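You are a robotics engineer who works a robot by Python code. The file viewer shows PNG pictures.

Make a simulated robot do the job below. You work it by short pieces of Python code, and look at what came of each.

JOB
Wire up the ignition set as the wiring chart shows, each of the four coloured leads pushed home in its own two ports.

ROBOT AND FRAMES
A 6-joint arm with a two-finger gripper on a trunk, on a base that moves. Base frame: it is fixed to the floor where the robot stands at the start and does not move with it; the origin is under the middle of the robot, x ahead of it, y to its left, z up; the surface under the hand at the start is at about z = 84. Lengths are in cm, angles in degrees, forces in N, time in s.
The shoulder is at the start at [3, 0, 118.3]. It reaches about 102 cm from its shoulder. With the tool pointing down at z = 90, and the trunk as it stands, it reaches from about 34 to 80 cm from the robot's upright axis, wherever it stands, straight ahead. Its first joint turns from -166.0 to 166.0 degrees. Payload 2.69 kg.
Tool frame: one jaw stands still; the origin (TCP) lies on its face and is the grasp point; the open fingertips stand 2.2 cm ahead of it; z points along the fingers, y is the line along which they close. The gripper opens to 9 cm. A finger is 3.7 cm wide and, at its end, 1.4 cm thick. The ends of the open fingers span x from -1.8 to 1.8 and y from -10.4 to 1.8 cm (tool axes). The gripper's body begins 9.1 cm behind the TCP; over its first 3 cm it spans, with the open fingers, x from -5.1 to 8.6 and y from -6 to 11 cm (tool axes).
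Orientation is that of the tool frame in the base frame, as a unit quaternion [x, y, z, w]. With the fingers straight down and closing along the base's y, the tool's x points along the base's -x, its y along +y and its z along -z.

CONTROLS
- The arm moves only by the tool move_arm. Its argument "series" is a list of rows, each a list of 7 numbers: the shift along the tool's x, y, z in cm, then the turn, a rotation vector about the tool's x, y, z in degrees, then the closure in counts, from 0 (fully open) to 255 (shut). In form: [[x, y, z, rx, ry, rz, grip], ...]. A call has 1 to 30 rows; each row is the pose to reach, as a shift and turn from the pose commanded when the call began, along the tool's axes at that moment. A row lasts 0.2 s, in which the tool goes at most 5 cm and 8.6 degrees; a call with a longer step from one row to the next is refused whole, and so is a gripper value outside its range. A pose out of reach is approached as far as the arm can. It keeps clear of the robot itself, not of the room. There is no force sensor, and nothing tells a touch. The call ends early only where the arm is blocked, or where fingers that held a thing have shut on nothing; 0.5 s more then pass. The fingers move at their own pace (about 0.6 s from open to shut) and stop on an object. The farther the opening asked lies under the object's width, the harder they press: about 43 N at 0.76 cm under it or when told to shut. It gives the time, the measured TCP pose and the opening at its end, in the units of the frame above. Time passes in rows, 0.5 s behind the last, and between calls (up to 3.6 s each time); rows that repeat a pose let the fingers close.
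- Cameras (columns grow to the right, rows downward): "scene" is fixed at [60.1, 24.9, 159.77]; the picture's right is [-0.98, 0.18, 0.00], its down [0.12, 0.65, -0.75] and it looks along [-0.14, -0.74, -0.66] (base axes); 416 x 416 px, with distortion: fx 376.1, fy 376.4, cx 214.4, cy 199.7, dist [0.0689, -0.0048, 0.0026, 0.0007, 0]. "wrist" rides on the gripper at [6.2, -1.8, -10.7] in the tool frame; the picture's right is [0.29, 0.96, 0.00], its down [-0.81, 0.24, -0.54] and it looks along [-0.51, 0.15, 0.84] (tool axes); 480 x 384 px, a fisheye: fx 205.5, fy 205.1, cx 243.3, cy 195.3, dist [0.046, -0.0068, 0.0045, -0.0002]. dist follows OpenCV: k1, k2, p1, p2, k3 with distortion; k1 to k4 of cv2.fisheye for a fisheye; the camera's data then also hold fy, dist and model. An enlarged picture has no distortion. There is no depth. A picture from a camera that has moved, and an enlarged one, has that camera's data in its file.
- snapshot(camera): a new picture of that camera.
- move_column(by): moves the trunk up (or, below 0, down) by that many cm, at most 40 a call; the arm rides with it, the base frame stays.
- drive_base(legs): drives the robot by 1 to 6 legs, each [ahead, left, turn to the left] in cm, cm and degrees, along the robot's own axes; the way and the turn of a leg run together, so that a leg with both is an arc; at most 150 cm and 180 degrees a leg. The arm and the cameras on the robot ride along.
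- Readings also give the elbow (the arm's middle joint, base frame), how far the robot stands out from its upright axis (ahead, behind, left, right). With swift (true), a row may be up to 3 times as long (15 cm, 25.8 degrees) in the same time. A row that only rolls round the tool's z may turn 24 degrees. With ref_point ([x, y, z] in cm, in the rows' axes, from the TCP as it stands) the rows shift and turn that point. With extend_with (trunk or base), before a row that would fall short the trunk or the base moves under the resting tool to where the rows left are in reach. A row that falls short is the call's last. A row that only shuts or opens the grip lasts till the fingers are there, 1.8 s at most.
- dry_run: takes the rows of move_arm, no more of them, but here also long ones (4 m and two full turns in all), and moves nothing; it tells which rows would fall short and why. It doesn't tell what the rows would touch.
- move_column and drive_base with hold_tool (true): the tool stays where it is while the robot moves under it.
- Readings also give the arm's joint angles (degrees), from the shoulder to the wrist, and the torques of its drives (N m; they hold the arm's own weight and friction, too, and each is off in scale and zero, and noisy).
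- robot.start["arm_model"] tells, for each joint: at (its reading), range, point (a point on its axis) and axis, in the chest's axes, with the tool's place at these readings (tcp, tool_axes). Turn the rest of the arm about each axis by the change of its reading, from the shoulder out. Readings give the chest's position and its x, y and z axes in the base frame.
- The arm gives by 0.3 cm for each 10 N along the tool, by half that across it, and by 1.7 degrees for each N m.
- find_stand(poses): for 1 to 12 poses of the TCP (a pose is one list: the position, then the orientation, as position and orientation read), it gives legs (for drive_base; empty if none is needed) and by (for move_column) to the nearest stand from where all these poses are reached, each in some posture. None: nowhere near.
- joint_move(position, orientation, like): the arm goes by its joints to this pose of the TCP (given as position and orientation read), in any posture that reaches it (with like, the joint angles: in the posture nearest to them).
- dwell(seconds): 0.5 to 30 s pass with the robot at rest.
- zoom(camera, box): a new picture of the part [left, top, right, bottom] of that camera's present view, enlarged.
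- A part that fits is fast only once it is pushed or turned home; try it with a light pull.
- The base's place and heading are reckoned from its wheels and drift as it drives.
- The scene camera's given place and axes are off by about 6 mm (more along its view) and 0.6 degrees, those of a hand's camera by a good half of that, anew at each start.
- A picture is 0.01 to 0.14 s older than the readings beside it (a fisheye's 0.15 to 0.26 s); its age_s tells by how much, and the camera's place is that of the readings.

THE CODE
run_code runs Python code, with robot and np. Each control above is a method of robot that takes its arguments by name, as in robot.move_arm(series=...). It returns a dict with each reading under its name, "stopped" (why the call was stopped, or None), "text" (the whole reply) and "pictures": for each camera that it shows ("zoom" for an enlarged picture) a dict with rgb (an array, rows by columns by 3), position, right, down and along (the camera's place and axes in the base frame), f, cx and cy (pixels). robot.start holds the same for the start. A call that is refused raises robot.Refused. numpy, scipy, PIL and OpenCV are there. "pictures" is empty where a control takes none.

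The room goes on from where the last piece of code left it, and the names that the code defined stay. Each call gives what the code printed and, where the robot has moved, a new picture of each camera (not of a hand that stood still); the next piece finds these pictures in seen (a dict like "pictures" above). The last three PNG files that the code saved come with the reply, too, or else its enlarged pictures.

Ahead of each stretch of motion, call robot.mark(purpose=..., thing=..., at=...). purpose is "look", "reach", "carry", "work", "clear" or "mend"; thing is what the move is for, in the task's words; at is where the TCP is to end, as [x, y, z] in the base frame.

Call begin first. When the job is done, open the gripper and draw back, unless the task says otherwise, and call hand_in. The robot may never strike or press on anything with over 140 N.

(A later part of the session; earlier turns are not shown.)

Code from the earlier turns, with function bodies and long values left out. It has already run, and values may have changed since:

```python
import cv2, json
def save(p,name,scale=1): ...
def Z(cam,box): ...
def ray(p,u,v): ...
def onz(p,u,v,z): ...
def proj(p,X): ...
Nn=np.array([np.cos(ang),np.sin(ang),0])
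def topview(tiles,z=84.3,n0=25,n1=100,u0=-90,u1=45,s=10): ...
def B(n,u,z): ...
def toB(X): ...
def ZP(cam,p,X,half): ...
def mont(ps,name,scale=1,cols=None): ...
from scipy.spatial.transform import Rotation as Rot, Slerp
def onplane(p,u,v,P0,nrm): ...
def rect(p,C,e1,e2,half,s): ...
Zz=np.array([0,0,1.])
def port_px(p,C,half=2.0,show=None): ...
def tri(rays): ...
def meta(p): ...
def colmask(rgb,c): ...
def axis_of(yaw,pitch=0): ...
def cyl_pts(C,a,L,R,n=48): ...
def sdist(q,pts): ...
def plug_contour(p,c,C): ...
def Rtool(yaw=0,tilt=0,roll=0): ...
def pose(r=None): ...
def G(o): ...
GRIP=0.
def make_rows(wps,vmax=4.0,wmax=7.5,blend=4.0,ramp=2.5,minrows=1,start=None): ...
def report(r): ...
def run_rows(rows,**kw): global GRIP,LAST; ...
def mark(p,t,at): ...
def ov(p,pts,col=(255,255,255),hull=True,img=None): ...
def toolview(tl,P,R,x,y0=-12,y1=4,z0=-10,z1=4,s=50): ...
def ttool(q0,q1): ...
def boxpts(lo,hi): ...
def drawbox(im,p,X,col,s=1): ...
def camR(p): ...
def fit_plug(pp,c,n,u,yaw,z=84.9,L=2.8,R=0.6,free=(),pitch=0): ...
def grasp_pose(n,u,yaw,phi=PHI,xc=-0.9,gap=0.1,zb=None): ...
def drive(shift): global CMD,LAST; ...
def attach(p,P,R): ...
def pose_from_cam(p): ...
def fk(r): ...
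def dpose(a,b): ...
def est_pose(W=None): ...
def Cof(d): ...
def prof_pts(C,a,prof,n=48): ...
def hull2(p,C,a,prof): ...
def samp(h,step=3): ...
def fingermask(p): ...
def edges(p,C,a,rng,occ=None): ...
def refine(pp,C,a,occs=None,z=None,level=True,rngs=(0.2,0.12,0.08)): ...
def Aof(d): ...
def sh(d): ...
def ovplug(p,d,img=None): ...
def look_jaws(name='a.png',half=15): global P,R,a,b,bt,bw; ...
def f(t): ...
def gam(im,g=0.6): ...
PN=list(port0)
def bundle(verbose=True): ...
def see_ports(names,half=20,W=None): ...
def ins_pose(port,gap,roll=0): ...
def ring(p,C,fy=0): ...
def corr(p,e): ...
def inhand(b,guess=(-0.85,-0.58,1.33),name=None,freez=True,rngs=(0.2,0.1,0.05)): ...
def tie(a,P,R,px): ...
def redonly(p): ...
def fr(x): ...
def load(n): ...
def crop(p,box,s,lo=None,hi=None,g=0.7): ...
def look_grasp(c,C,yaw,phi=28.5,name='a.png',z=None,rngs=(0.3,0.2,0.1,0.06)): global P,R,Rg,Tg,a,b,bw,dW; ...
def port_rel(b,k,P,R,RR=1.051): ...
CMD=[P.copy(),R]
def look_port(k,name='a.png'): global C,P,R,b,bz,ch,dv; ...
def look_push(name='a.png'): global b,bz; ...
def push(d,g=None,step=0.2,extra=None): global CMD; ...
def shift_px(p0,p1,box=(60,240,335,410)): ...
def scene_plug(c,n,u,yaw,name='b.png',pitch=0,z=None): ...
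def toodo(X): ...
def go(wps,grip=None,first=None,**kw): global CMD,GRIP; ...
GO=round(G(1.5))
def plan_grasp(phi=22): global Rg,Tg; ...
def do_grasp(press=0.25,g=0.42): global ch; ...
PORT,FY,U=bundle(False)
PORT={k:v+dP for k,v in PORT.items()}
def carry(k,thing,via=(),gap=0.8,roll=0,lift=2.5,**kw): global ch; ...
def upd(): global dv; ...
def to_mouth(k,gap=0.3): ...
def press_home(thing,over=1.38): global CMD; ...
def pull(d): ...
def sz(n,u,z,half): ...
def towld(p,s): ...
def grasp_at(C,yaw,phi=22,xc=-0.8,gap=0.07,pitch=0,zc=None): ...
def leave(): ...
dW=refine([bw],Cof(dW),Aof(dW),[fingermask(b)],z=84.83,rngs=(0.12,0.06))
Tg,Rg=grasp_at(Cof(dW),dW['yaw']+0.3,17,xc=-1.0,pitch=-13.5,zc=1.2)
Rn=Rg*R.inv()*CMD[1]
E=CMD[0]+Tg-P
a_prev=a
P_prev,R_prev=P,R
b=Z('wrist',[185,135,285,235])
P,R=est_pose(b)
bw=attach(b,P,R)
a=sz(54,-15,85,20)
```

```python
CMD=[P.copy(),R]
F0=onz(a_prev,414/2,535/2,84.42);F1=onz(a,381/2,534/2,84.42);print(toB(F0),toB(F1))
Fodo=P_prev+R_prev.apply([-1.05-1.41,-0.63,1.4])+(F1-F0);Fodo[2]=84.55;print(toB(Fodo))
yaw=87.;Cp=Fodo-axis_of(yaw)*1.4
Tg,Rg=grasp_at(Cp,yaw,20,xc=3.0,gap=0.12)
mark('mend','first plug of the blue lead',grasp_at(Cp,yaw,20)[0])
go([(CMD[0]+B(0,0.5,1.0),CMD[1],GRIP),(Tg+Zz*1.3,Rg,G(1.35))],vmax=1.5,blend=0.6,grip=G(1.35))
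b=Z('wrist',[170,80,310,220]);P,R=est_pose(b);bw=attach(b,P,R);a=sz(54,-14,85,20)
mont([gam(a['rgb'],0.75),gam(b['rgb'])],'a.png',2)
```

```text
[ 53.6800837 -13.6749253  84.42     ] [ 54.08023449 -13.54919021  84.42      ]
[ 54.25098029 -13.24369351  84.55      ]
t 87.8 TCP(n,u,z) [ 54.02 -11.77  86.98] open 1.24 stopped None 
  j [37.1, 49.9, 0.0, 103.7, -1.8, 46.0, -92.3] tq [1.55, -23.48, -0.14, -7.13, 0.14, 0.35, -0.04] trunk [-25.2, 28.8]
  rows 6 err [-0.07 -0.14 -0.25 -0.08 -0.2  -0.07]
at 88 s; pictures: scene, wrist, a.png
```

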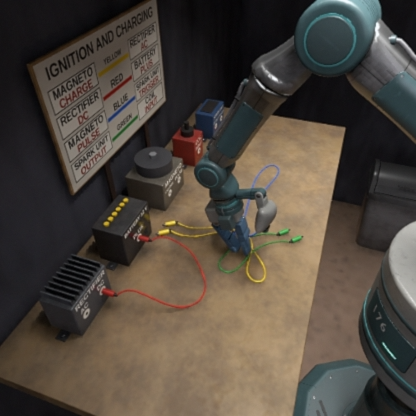

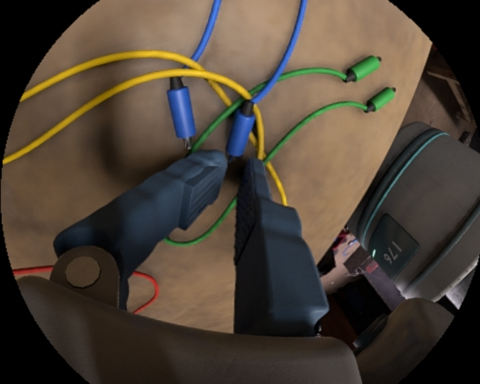

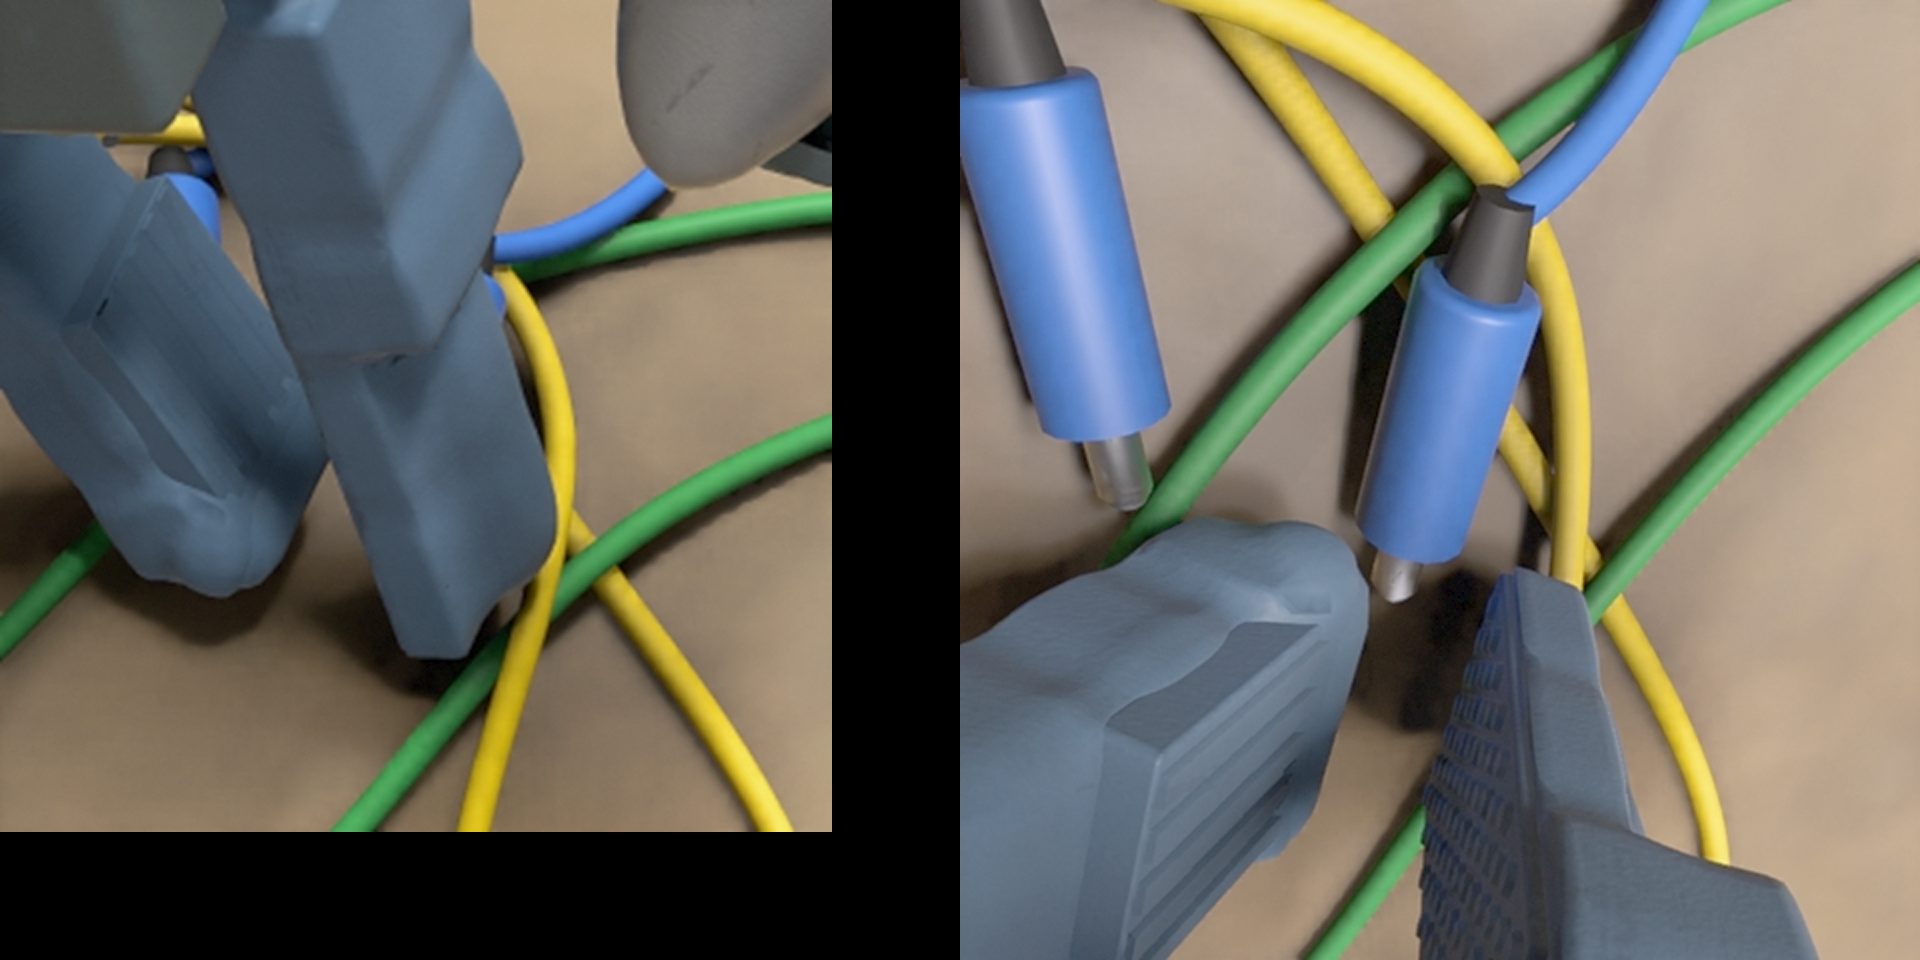

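```python
dW=refine([bw],Cp+Zz*0.15,axis_of(yaw,-9),None,z=84.62,rngs=(0.3,0.2,0.1));dW=refine([bw],Cof(dW),Aof(dW),None,level=False,rngs=(0.12,0.08,0.05));print(sh(dW),toB(P))
dA=refine([bw],B(57.8,-15.6,84.45),axis_of(110),None,z=84.45,rngs=(0.5,0.3,0.2,0.1));dA=refine([bw],Cof(dA),Aof(dA),None,rngs=(0.12,0.08,0.05));print(sh(dA))
Ww=attach(seen['wrist'],P,R)
def footprint(im,T,R_,n1,u1,s,col):
    for poly in ([[-1.5,0,2.2],[1.5,0,2.2],[1.5,0.93,2.2],[0,1.5,2.0],[-1.5,0.93,2.2]],[[-1.85,-1.3,0.5],[1.85,-1.3,0.5],[1.85,-3.2,0.7],[-1.85,-3.2,0.7]]):
        q=toB(T+R_.apply(poly));cv2.polylines(im,[np.stack([(u1-q[:,1])*s,(n1-q[:,0])*s],1).astype(np.int32)],True,col,1)
im=topview([Ww],84.15,48,61,-22,-6,60);im2=topview([bw],84.15,48,61,-22,-6,60);k=im2.sum(2)>0;im[k]=im2[k]
Fp=Cof(dW)+Aof(dW)*1.41;Cl=Fp-axis_of(dW['yaw'])*1.41
footprint(im,*grasp_at(Cl,dW['yaw'],20,xc=3.0,gap=0.12),61,-6,60,(255,0,0));footprint(im,*grasp_at(Cl,dW['yaw'],20,xc=-0.75,gap=0.12),61,-6,60,(255,255,255))
mont([im,cv2.resize(ovplug(bw,dA,ovplug(bw,dW)),None,fx=1.6,fy=1.6)],'a.png')
```

```text
{'n': 54.331, 'u': -14.827, 'z': 85.004, 'yaw': 94.152, 'pitch': -17.215, 'res': 0.004, 'N': 140.0} [ 54.05830046 -11.82398642  86.95425604]
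{'n': 57.935, 'u': -15.607, 'z': 84.598, 'yaw': 108.696, 'pitch': 0.0, 'res': 0.002, 'N': 131.0}
at 88 s; pictures: a.png
```

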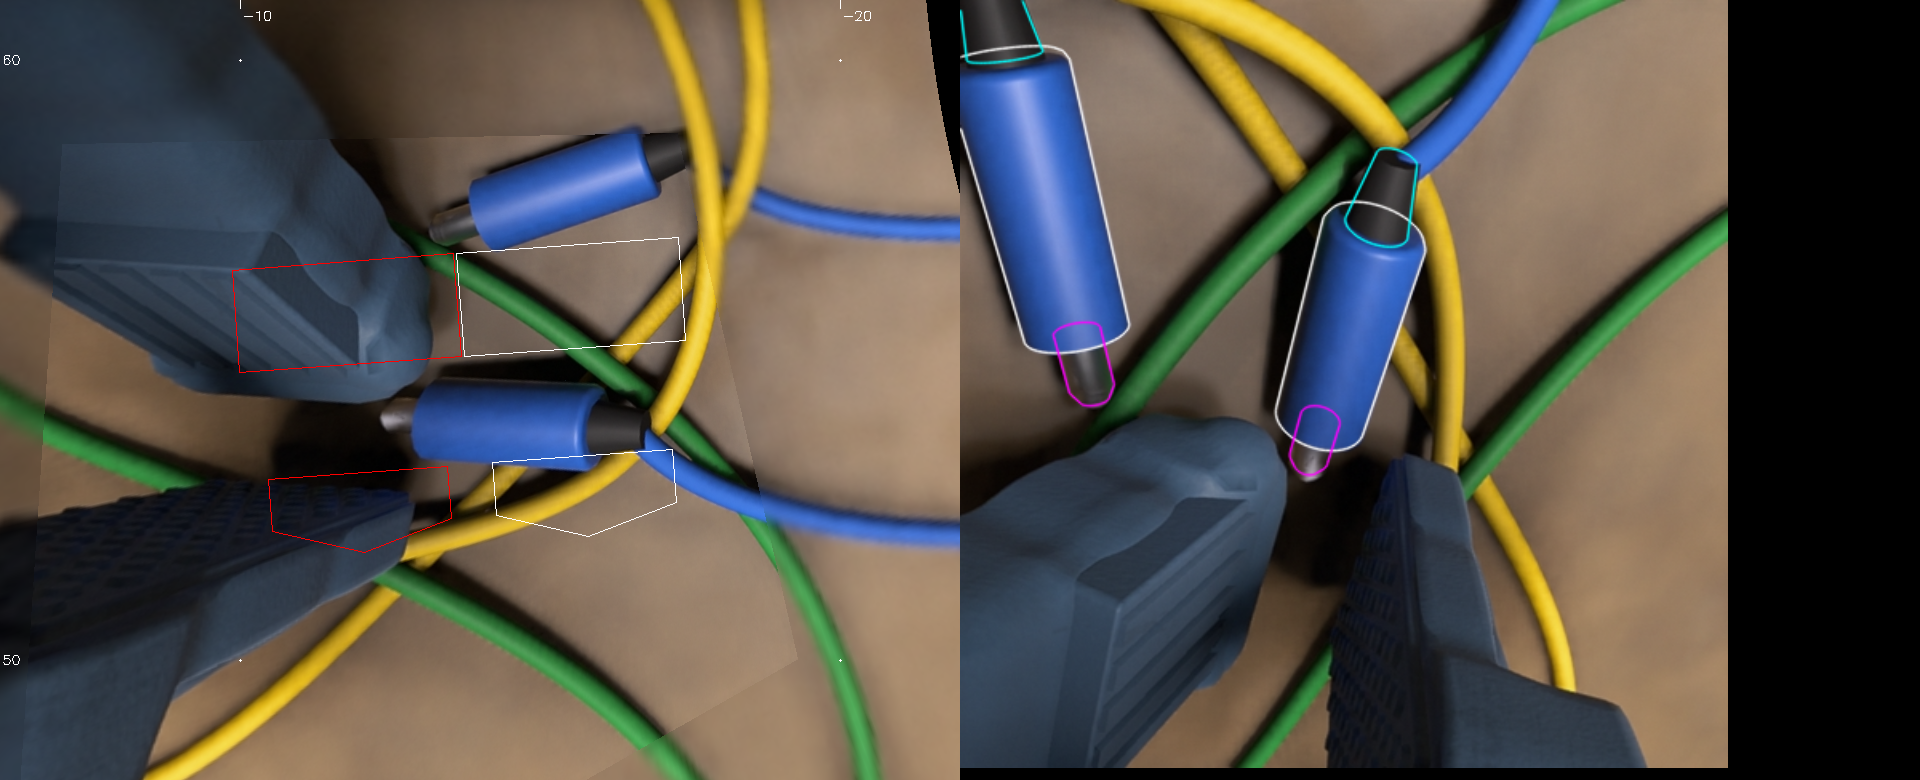

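```python
Rg=Rtool(93.5,0,13);Cm=Cof(dW)-Aof(dW)*0.3
Tg=Cm-Rg.apply([1.35,-0.585-0.14,0.87]);print(toB(Tg));Tg[2]=86.03
Rn=Rg*R.inv()*CMD[1];E=CMD[0]+Tg-P;ax=axis_of(93.5)
go([(E+ax*2.25+Zz*0.5+Nn*0.1,Rn,G(1.66)),(E+ax*2.25+Nn*0.1,Rn,G(1.66)),(E,Rn,G(1.66))],vmax=0.6,blend=0.1,ramp=2)
b=Z('wrist',[170,80,310,220]);P,R=est_pose(b);bw=attach(b,P,R);a=sz(54,-14,85,20)
dW=refine([bw],Cof(dW),Aof(dW),[fingermask(b)],level=False,rngs=(0.25,0.12,0.08,0.05));print(sh(dW),toB(P),R.inv().apply(Cof(dW)-P))
mont([gam(a['rgb'],0.75),gam(ovplug(bw,dW))],'a.png',2)
```

```text
[ 53.75972856 -13.79652019  86.10358012]
t 89.8 TCP(n,u,z) [ 53.71 -13.69  86.37] open 1.65 stopped None 
  j [38.9, 47.9, 0.0, 108.9, -4.0, 36.3, -98.7] tq [3.0, -19.8, 0.02, -7.22, -0.62, -0.27, -0.06] trunk [-25.2, 28.8]
  rows 8 err [-0.08 -0.09  0.06  0.39  0.34 -0.17]
{'n': 55.079, 'u': -15.784, 'z': 86.964, 'yaw': 107.126, 'pitch': -29.051, 'res': 0.013, 'N': 92.0} [ 53.73801544 -13.58123419  86.34574275] [ 2.27358689 -1.02745534 -0.89778472]
at 90 s; pictures: scene, wrist, a.png
```

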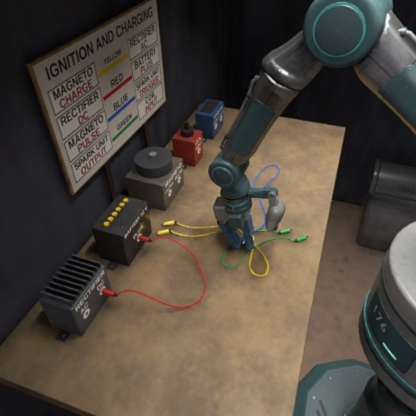

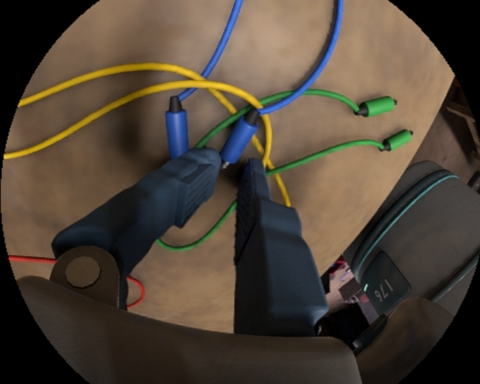

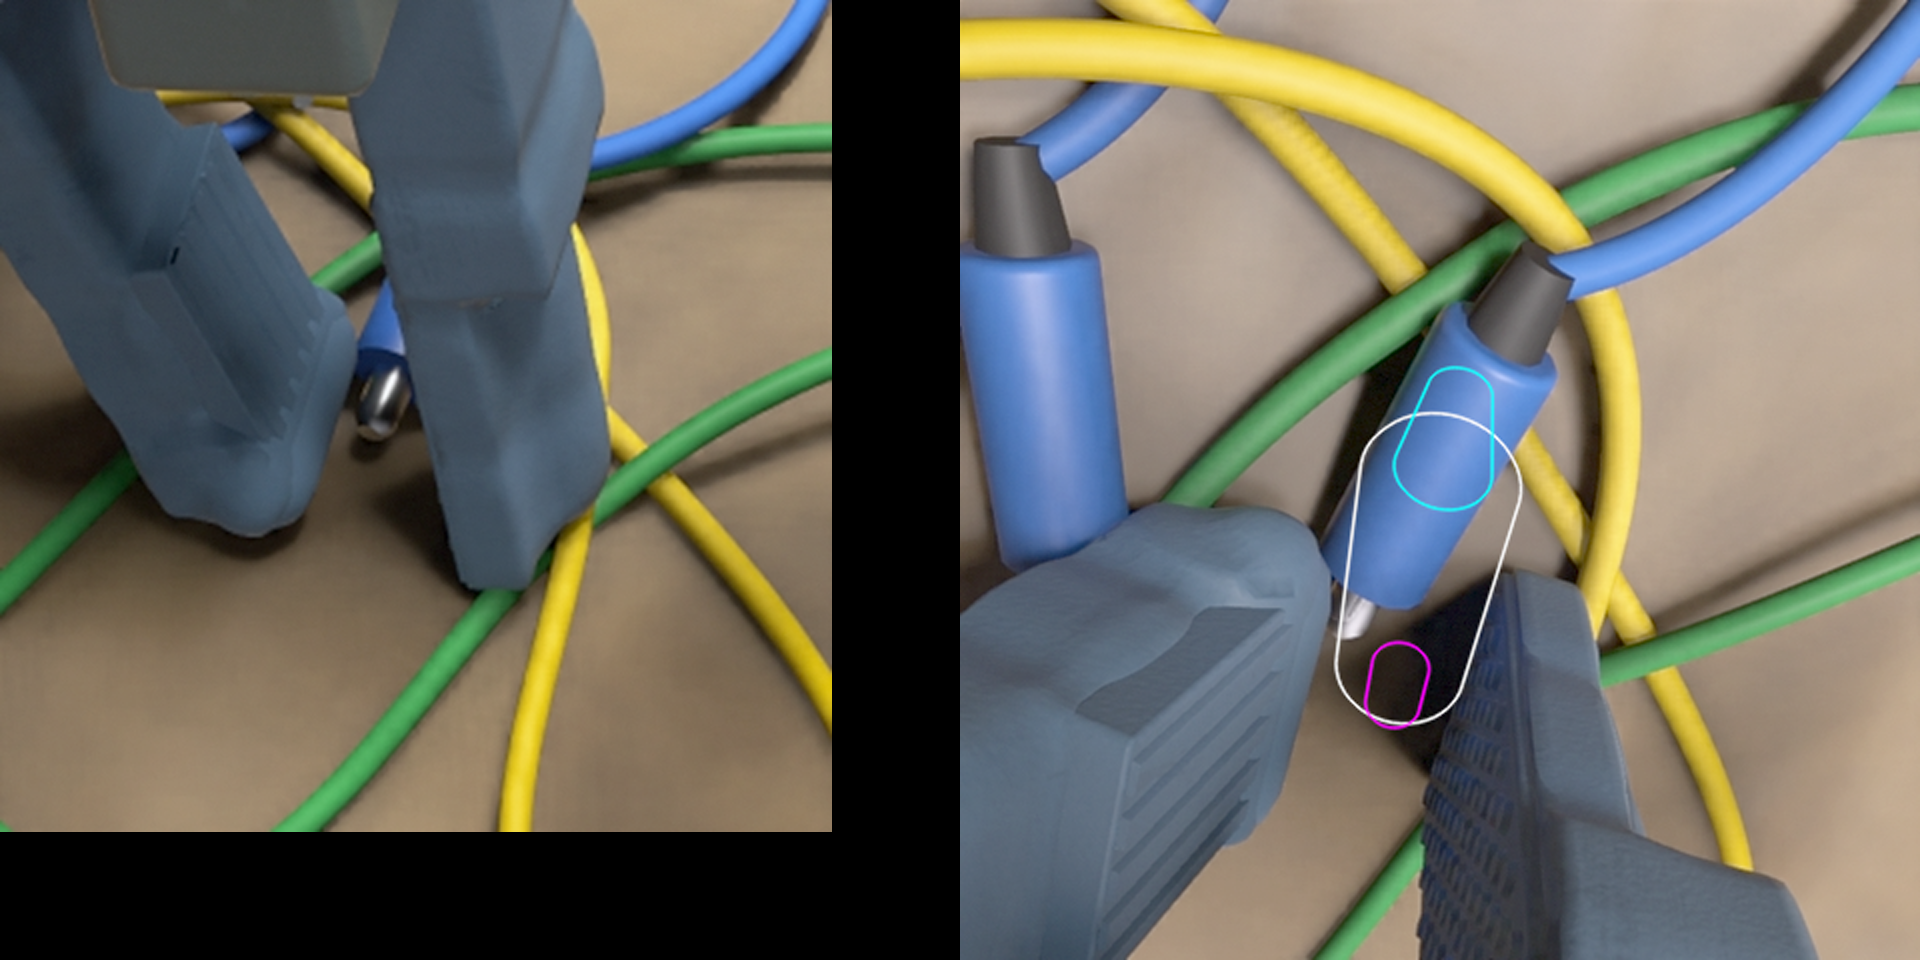

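```python
F=onz(bw,(1378-960)/2,572/2,84.6);Rr=onz(bw,(1505-960)/2,333/2,85.45);print(np.linalg.norm(F-Rr))
dW=refine([bw],(F+Rr)/2,(F-Rr)/np.linalg.norm(F-Rr),None,level=False,rngs=(0.12,0.08,0.05));print(sh(dW),toB(P))
Ww=attach(seen['wrist'],P,R)
im=topview([Ww],84.3,48,61,-24,-8,60);im2=topview([bw],84.3,48,61,-24,-8,60);k=im2.sum(2)>0;im[k]=im2[k]
Rg=Rtool(dW['yaw'],0,17);Tg=Cof(dW)+Aof(dW)*0.4-Rg.apply([1.5,-0.66,1.0]);print(toB(Tg))
footprint(im,Tg,Rg,61,-8,60,(255,255,255));footprint(im,P,R,61,-8,60,(255,0,0))
mont([im,cv2.resize(ovplug(bw,dW),None,fx=1.6,fy=1.6)],'a.png')
```

```text
2.955242871120274
{'n': 54.659, 'u': -16.186, 'z': 84.947, 'yaw': 85.605, 'pitch': -15.91, 'res': 0.004, 'N': 136.0} [ 53.73801544 -13.58123419  86.34574275]
[ 54.46585871 -14.28042355  85.98623014]
at 90 s; pictures: a.png
```

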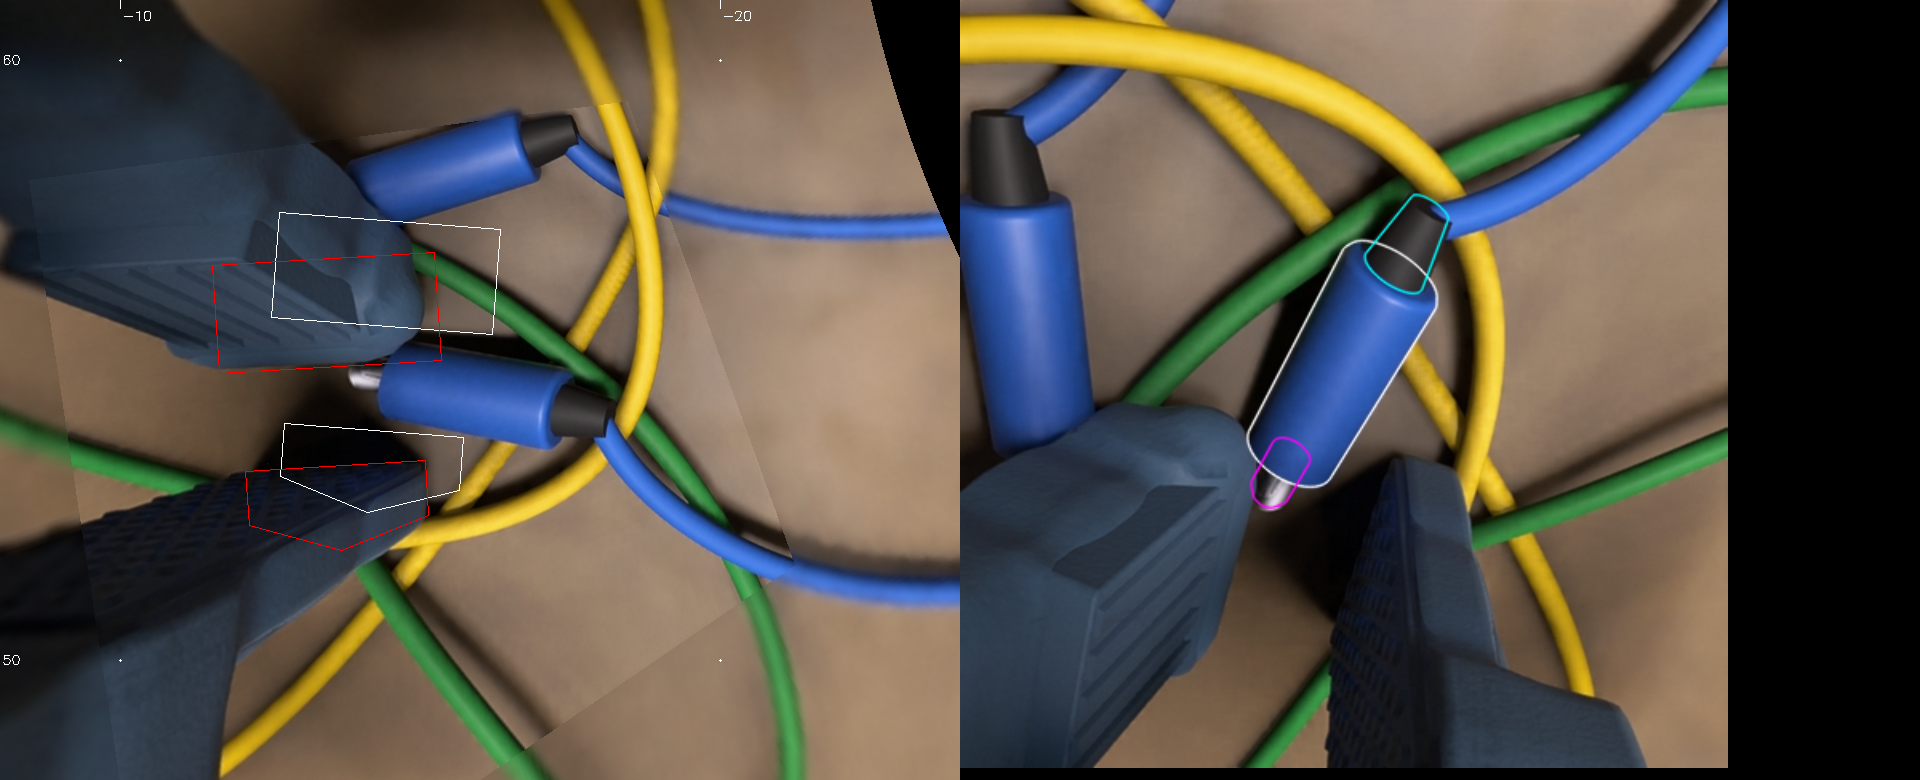

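```python
Rg=Rtool(dW['yaw']+0.5,1.0,11);Tg=Cof(dW)+Aof(dW)*0.38-Rg.apply([1.47,-0.585-0.1,1.17]);print(toB(Tg));Tg[2]=86.12
Rn=Rg*R.inv()*CMD[1];base=CMD[0]-B(0,-0.05,-0.22);E=base+Tg-P
go([(base+Zz*0.7,CMD[1],G(1.36)),(E+Zz*0.9,Rn,G(1.36)),(E-Zz*0.15,Rn,G(1.36))],vmax=0.7,blend=0.25,ramp=2,grip=[G(1.05),G(1.05)])
b=Z('wrist',[180,95,300,215]);P,R=est_pose(b);bw=attach(b,P,R);a=sz(54,-14,85,20)
dW=refine([bw],Cof(dW),Aof(dW),[fingermask(b)],level=False,rngs=(0.2,0.12,0.08,0.05));print(sh(dW),toB(P),R.inv().apply(Cof(dW)+Aof(dW)*0.4-P))
mont([gam(a['rgb'],0.75),gam(ovplug(bw,dW))],'a.png',2)
```

```text
[ 54.34240126 -14.34496146  86.14665942]
t 91.9 TCP(n,u,z) [ 54.42 -14.45  86.03] open 1.04 stopped None 
  j [40.5, 47.7, 0.0, 109.4, -1.5, 33.5, -95.3] tq [0.29, -21.11, 0.04, -7.39, 0.04, -0.06, -0.06] trunk [-25.2, 28.8]
  rows 8 err [ 0.03 -0.13 -0.13 -0.16  0.09  0.26]
{'n': 54.689, 'u': -16.046, 'z': 84.854, 'yaw': 85.799, 'pitch': -14.469, 'res': 0.004, 'N': 99.0} [ 54.38110121 -14.39544016  86.06120272] [ 1.24870444 -0.65440124  1.1964593 ]
at 92 s; pictures: scene, wrist, a.png
```

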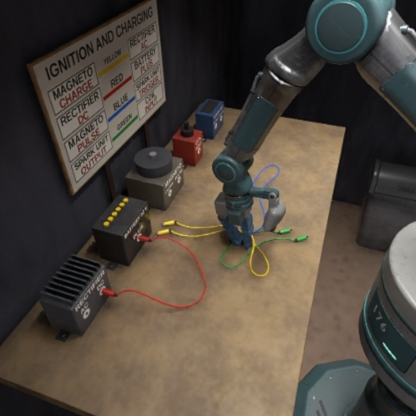

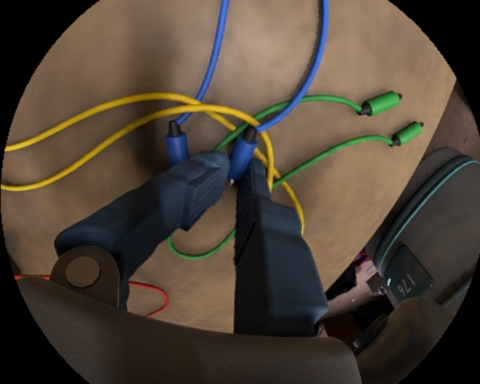

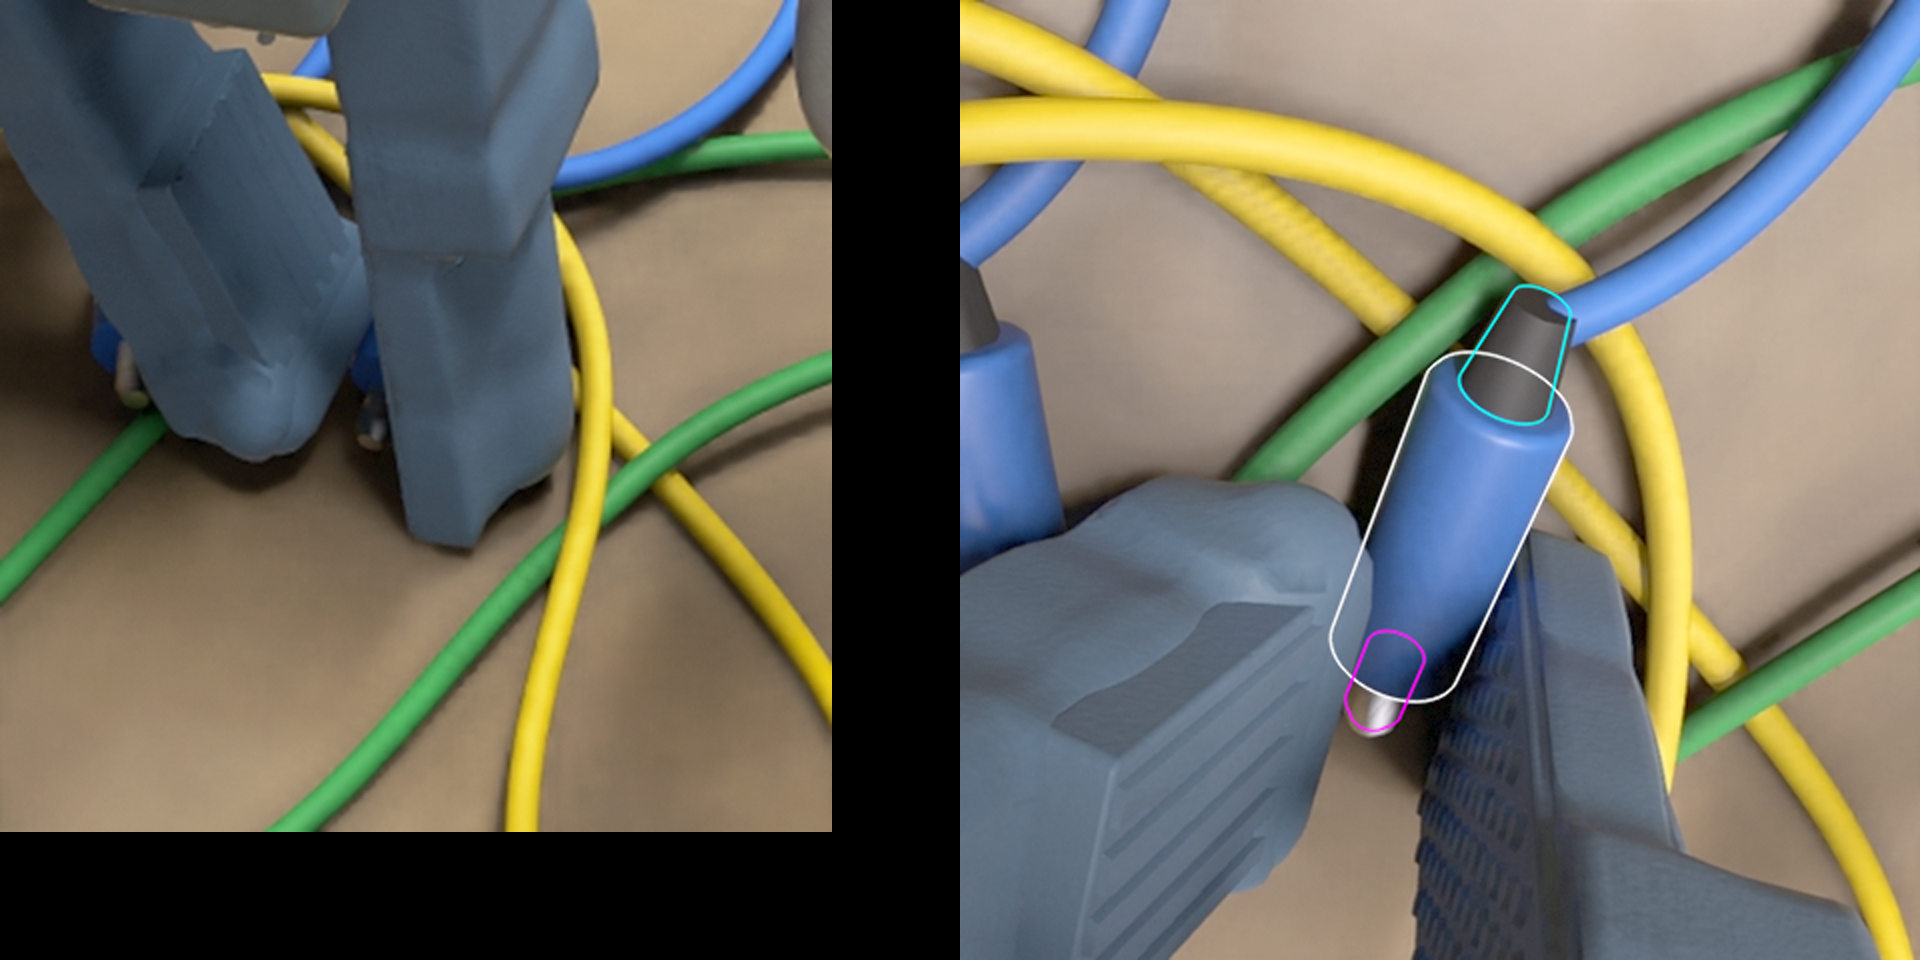

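```python
go([(CMD[0]-Zz*0.12,CMD[1],GRIP)],grip=[G(0.62)])
b=Z('wrist',[180,95,300,215]);P,R=est_pose(b);bw=attach(b,P,R);a=sz(54,-14,85,20)
dW=refine([bw],Cof(dW),Aof(dW),[fingermask(b)],level=False,rngs=(0.2,0.12,0.08,0.05));print(sh(dW),toB(P),R.inv().apply(Cof(dW)+Aof(dW)*0.4-P))
mont([gam(a['rgb'],0.75),gam(ovplug(bw,dW))],'a.png',2)
```

```text
t 92.6 TCP(n,u,z) [ 54.42 -14.45  86.03] open 0.87 stopped None 
  j [40.5, 47.7, 0.0, 109.4, -1.7, 33.5, -95.0] tq [1.3, -20.32, 0.36, -5.99, 0.1, 0.09, -0.07] trunk [-25.2, 28.8]
  rows 2 err [ 0.03 -0.13 -0.01 -0.49  0.02  0.19]
{'n': 54.6, 'u': -16.036, 'z': 84.901, 'yaw': 87.658, 'pitch': -14.192, 'res': 0.006, 'N': 93.0} [ 54.33867487 -14.38778604  86.08704309] [ 1.24400546 -0.59243453  1.19066337]
at 93 s; pictures: scene, wrist, a.png
```

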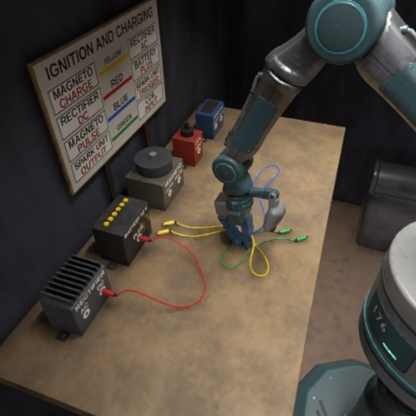

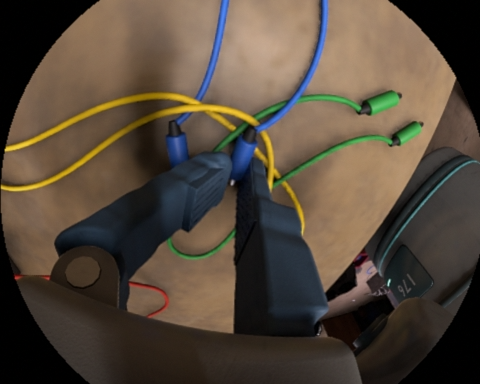

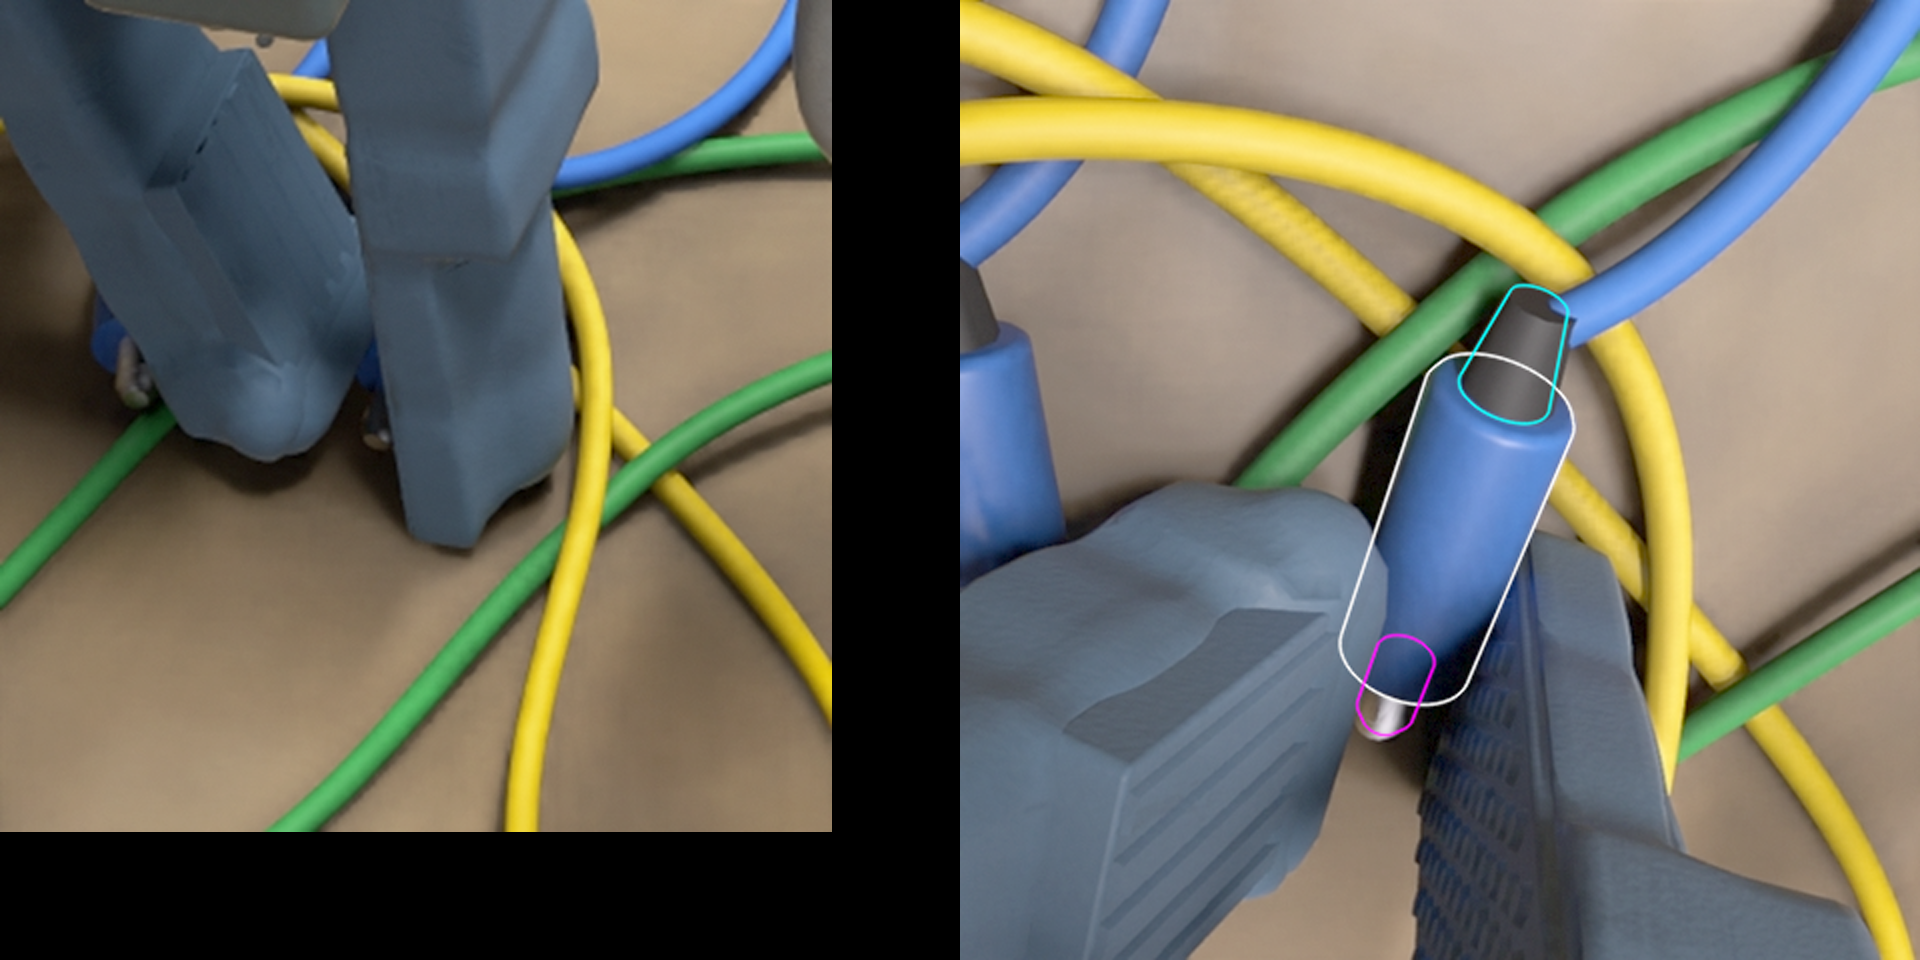

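```python
Rd=Rtool(108,3,11);Td=B(45,-32.5,86.33)
mark('mend','first plug of the blue lead',Td)
go([(CMD[0]+Zz*3.2,CMD[1],GRIP),(B(50,-24,90.5),Rtool(98,2,11),GRIP),(Td+Zz*2.5,Rd,GRIP),(Td,Rd,GRIP)],vmax=2.0,blend=1.5,ramp=3.5,grip=GO)
for k,(n,u) in (('Ya',(76.4,-11.2)),('Yb',(76,-14.9))):
    globals()['d'+k]=scene_plug('Y',n,u,38,name='b.png' if k=='Ya' else 'c.png')
```

```text
t 96.5 TCP(n,u,z) [ 44.96 -32.73  86.31] open 1.47 stopped None 
  j [63.1, 46.4, 0.0, 113.2, -13.4, 30.3, -128.5] tq [1.07, -20.31, -0.14, -6.53, 0.2, -0.08, -0.03] trunk [-25.2, 28.8]
  rows 18 err [-0.04 -0.23 -0.02 -0.07  0.16  0.11]
{'n': 76.434, 'u': -11.135, 'z': 84.415, 'yaw': 38.581, 'pitch': 0.0, 'res': 0.015, 'N': 147.0}
{'n': 76.445, 'u': -14.753, 'z': 84.415, 'yaw': 35.574, 'pitch': 0.0, 'res': 0.015, 'N': 147.0}
at 97 s; pictures: scene, wrist, b.png, c.png
```

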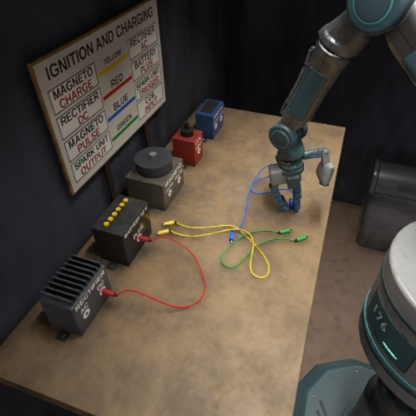

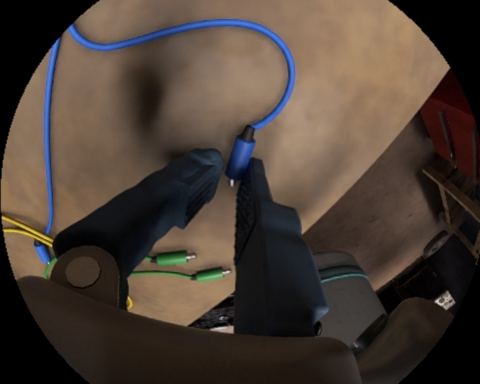

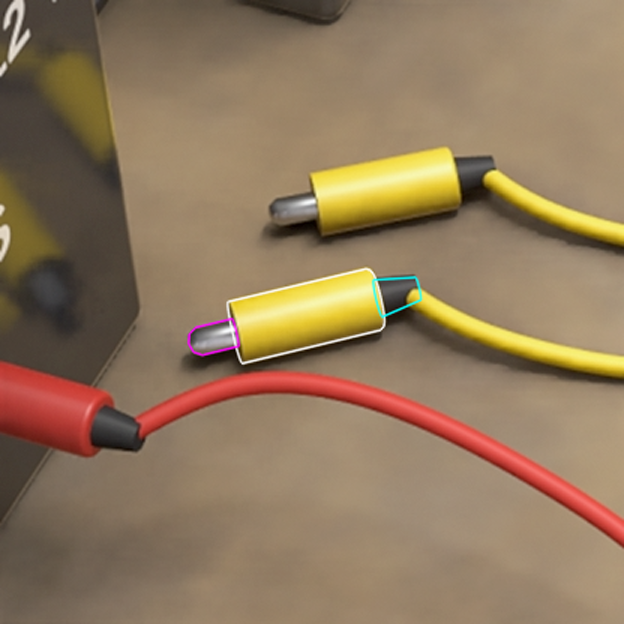

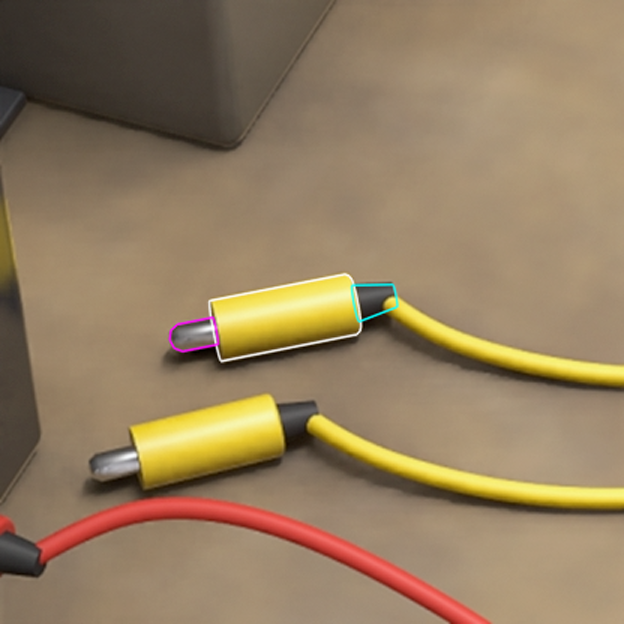

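```python
def gridbox(lo,hi,st=0.7):
    ax=[np.linspace(l,h,max(2,int(np.ceil((h-l)/st))+1)) for l,h in zip(lo,hi)];return np.stack(np.meshgrid(*ax),-1).reshape(-1,3)
def cylz(r,z0,z1): return np.array([[r*np.cos(t),r*np.sin(t),z] for t in np.linspace(0,6.28,30) for z in np.arange(z0,z1,0.8)])
HAND={'fix':np.vstack([gridbox([-1.5,0,-3],[1.5,1.5,2.2]),gridbox([-1.85,0,-9],[1.85,2.2,-3])]),
 'mov':np.array([[x,y0+(y1-y0)*t,0.9-9.3*t] for x in (-1.85,0,1.85) for y0,y1 in ((-3.5,-5.9),(-1.5,-3.5)) for t in np.linspace(0,1,14)]),
 'cheek':gridbox([-2.4,-5.3,-9.1],[2.4,-3.4,-7.6]),'body':gridbox([-2.7,-6,-14.5],[2.7,2.4,-9.1]),'box':gridbox([-5.1,-1.6,-12.3],[-2.7,1.6,-9.1]),
 'cam':gridbox([3,-3.5,-14],[8.6,0.5,-9.1]),'hous':gridbox([-4.5,7,-14],[4.5,11,-9.1]),'wrist':np.vstack([cylz(4,-17,-12),cylz(5.5,-29,-17)])}
def unit_dist(X):
    ax=axis_of(FY);ly=np.cross(Zz,ax);d=X-PORT['PLUS'];q=np.stack([d@ax,d@ly-4.1,d[:,2]+88.4],1);out={}
    for k,lo,hi in (('rect',(0,10.2,80),(8,22,94.7)),('fins',(0.3,10.8,80),(8,21.4,96.4)),('bat',(0,-10.3,80),(9,2.6,96)),('caps',(5,-10,80),(7,2,96.9)),('mag',(0,-33,80),(12,-18.6,94.7)),('coil',(0,-49.7,80),(8,-42.2,94.7)),('spark',(0,-72,80),(7.5,-59.9,94.9))):
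        e=np.maximum(np.array(lo)-q,q-np.array(hi));out[k]=(np.linalg.norm(np.maximum(e,0),axis=1)+np.minimum(e.max(1),0)).min()
    for k,c,r,top in (('fly',(6,-25.9),5.4,98),('nut',(6,-25.9),1.3,99.2),('tower0',(4,-46),2.5,96.6),('tower',(4,-46),0.9,99.4)):
        e=np.stack([np.hypot(q[:,0]-c[0],q[:,1]-c[1])-r,q[:,2]-top],1);out[k]=(np.linalg.norm(np.maximum(e,0),axis=1)+np.minimum(e.max(1),0)).min()
    return out
def clear(T,R_):
    return min((round(float(v),2),h,k) for h,pts in HAND.items() for k,v in unit_dist(T+R_.apply(pts)).items())
def clear_path(wps,start=None,**kw):
    P0,R0=start or CMD;kw.update(vmax=1.0,wmax=3,ramp=1)
    return min(clear(P0+R0.apply(r[:3]),R0*Rot.from_rotvec(np.radians(r[3:6]))) for r in make_rows(wps,start=(P0,R0),**kw))
def odo(d): 
    C=toodo(Cof(d))+B(0.3,0,0);C[2]=84.55;return C
def turn_pose(C,yaw,roll,tilt,xc=-0.6,gap=0.08,h=0.12):
    R_=Rot.from_rotvec(-np.radians(tilt)*np.cross(Zz,axis_of(yaw)))*Rtool(yaw,0,roll)
    T=C-R_.apply([xc,-0.585-gap,1.7]);T[2]+=C[2]-0.6+h-(T+R_.apply([1.5,0,2.2]))[2];return T,R_
CYa,CYb=odo(dYa),odo(dYb)
print('direct',clear(*grasp_at(CYa,dYa['yaw'])),clear(*grasp_at(CYb,dYb['yaw'])))
T0,R0t=turn_pose(CYb,35.5,0,9)
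tail=CYb-axis_of(35.5)*2.2
path=[turn_pose(tail+B(-0.6,-1.0,0)*t+axis_of(35.5-58*t)*2.2,35.5-58*t,14*t,9*(1-t)+3*t) for t in np.linspace(0,1,5)]
for T_,R_ in path: print(toB(T_).round(1),clear(T_,R_))
Cend=tail+B(-0.6,-1.0,0)+axis_of(-22.5)*2.2;print(toB(Cend),clear(*grasp_at(Cend,-22.5)))
for k in PN: print(k,[clear(*ins_pose(k,-1.0,ro)) for ro in (-5,0,8,15)])
wps=[(CMD[0]+B(0,0,2.5)+CMD[1].apply([0,0.3,0]),CMD[1],GO),(B(60,-22,94),Rtool(72,6,5),GO),(T0+Zz*5-Nn*1.5,R0t,GO),(T0+Zz*1.6,R0t,GO)]
print(clear_path(wps))
```

```text
direct (-0.9, 'body', 'mag') (-2.51, 'body', 'mag')
[ 75.6 -14.6  86.5] (0.46, 'cheek', 'mag')
[ 75.8 -15.2  86.4] (0.69, 'cheek', 'mag')
[ 76.  -15.8  86.4] (1.11, 'box', 'mag')
[ 76.  -16.6  86.3] (0.7, 'box', 'mag')
[ 75.8 -17.3  86.3] (0.96, 'box', 'mag')
[ 76.34176884 -17.78393335  84.55      ] (0.42, 'box', 'mag')
AC [(0.3, 'fix', 'rect'), (0.3, 'fix', 'rect'), (0.17, 'cheek', 'fins'), (0.05, 'cheek', 'fins')]
DC [(0.3, 'fix', 'rect'), (0.3, 'fix', 'rect'), (0.3, 'fix', 'rect'), (0.3, 'fix', 'rect')]
PLUS [(0.3, 'fix', 'bat'), (0.3, 'fix', 'bat'), (0.3, 'fix', 'bat'), (0.04, 'cheek', 'bat')]
CHARGE [(0.3, 'fix', 'mag'), (0.3, 'fix', 'mag'), (0.3, 'fix', 'mag'), (0.17, 'body', 'fly')]
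PULSE [(0.3, 'fix', 'mag'), (0.3, 'fix', 'mag'), (0.3, 'fix', 'mag'), (0.3, 'fix', 'mag')]
INPUT [(0.17, 'box', 'tower'), (0.17, 'box', 'tower'), (0.15, 'box', 'tower'), (0.3, 'fix', 'coil')]
OUTPUT [(0.3, 'fix', 'spark'), (0.3, 'fix', 'spark'), (0.3, 'fix', 'spark'), (0.3, 'fix', 'spark')]
TRIGGER [(0.3, 'fix', 'spark'), (0.3, 'fix', 'spark'), (0.3, 'fix', 'spark'), (0.3, 'fix', 'spark')]
(0.54, 'mov', 'mag')
at 97 s; pictures: none, as the robot has not moved
```

```python
T0,R0t=turn_pose(CYb,35.5,0,11.5)
wps=[(CMD[0]+B(0,0,2.5)+CMD[1].apply([0,0.3,0]),CMD[1],GO),(B(60,-22,94),Rtool(72,6,5),GO),(T0+Zz*5-Nn*1.5,R0t,GO),(T0+Zz*1.7,R0t,GO)]
print(clear_path(wps))
mark('reach','first plug of the yellow lead',T0)
go(wps,vmax=3.6,blend=3,ramp=4,grip=GO)
b=Z('wrist',[170,120,310,260]);P,R=est_pose(b);bw=attach(b,P,R);a=sz(76,-14,86,24)
dW=refine([bw],CYb,axis_of(35.5),[fingermask(b)],z=84.55,rngs=(0.45,0.3,0.2,0.1,0.06));print(sh(dW));print(sh(refine([bw],Cof(dW),Aof(dW),[fingermask(b)],rngs=(0.1,0.06))),toB(P))
mont([gam(a['rgb'],0.75),gam(ovplug(bw,dW))],'a.png',2)
```

```text
(0.81, 'mov', 'mag')
t 100.1 TCP(n,u,z) [ 75.61 -14.62  87.96] open 1.47 stopped None 
  j [40.8, 57.1, 0.0, 81.6, 15.2, 34.0, -58.2] tq [0.77, -28.39, 0.09, -9.38, 0.36, -0.27, -0.01] trunk [-25.2, 28.8]
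  rows 17 err [ 0.05  0.04 -0.26  0.17 -0.15 -0.13]
{'n': 76.811, 'u': -14.472, 'z': 84.55, 'yaw': 35.002, 'pitch': 0.0, 'res': 0.006, 'N': 133.0}
{'n': 76.793, 'u': -14.489, 'z': 84.581, 'yaw': 34.989, 'pitch': 0.0, 'res': 0.006, 'N': 133.0} [ 75.60543535 -14.68956399  87.97351243]
at 100 s; pictures: scene, wrist, a.png
```

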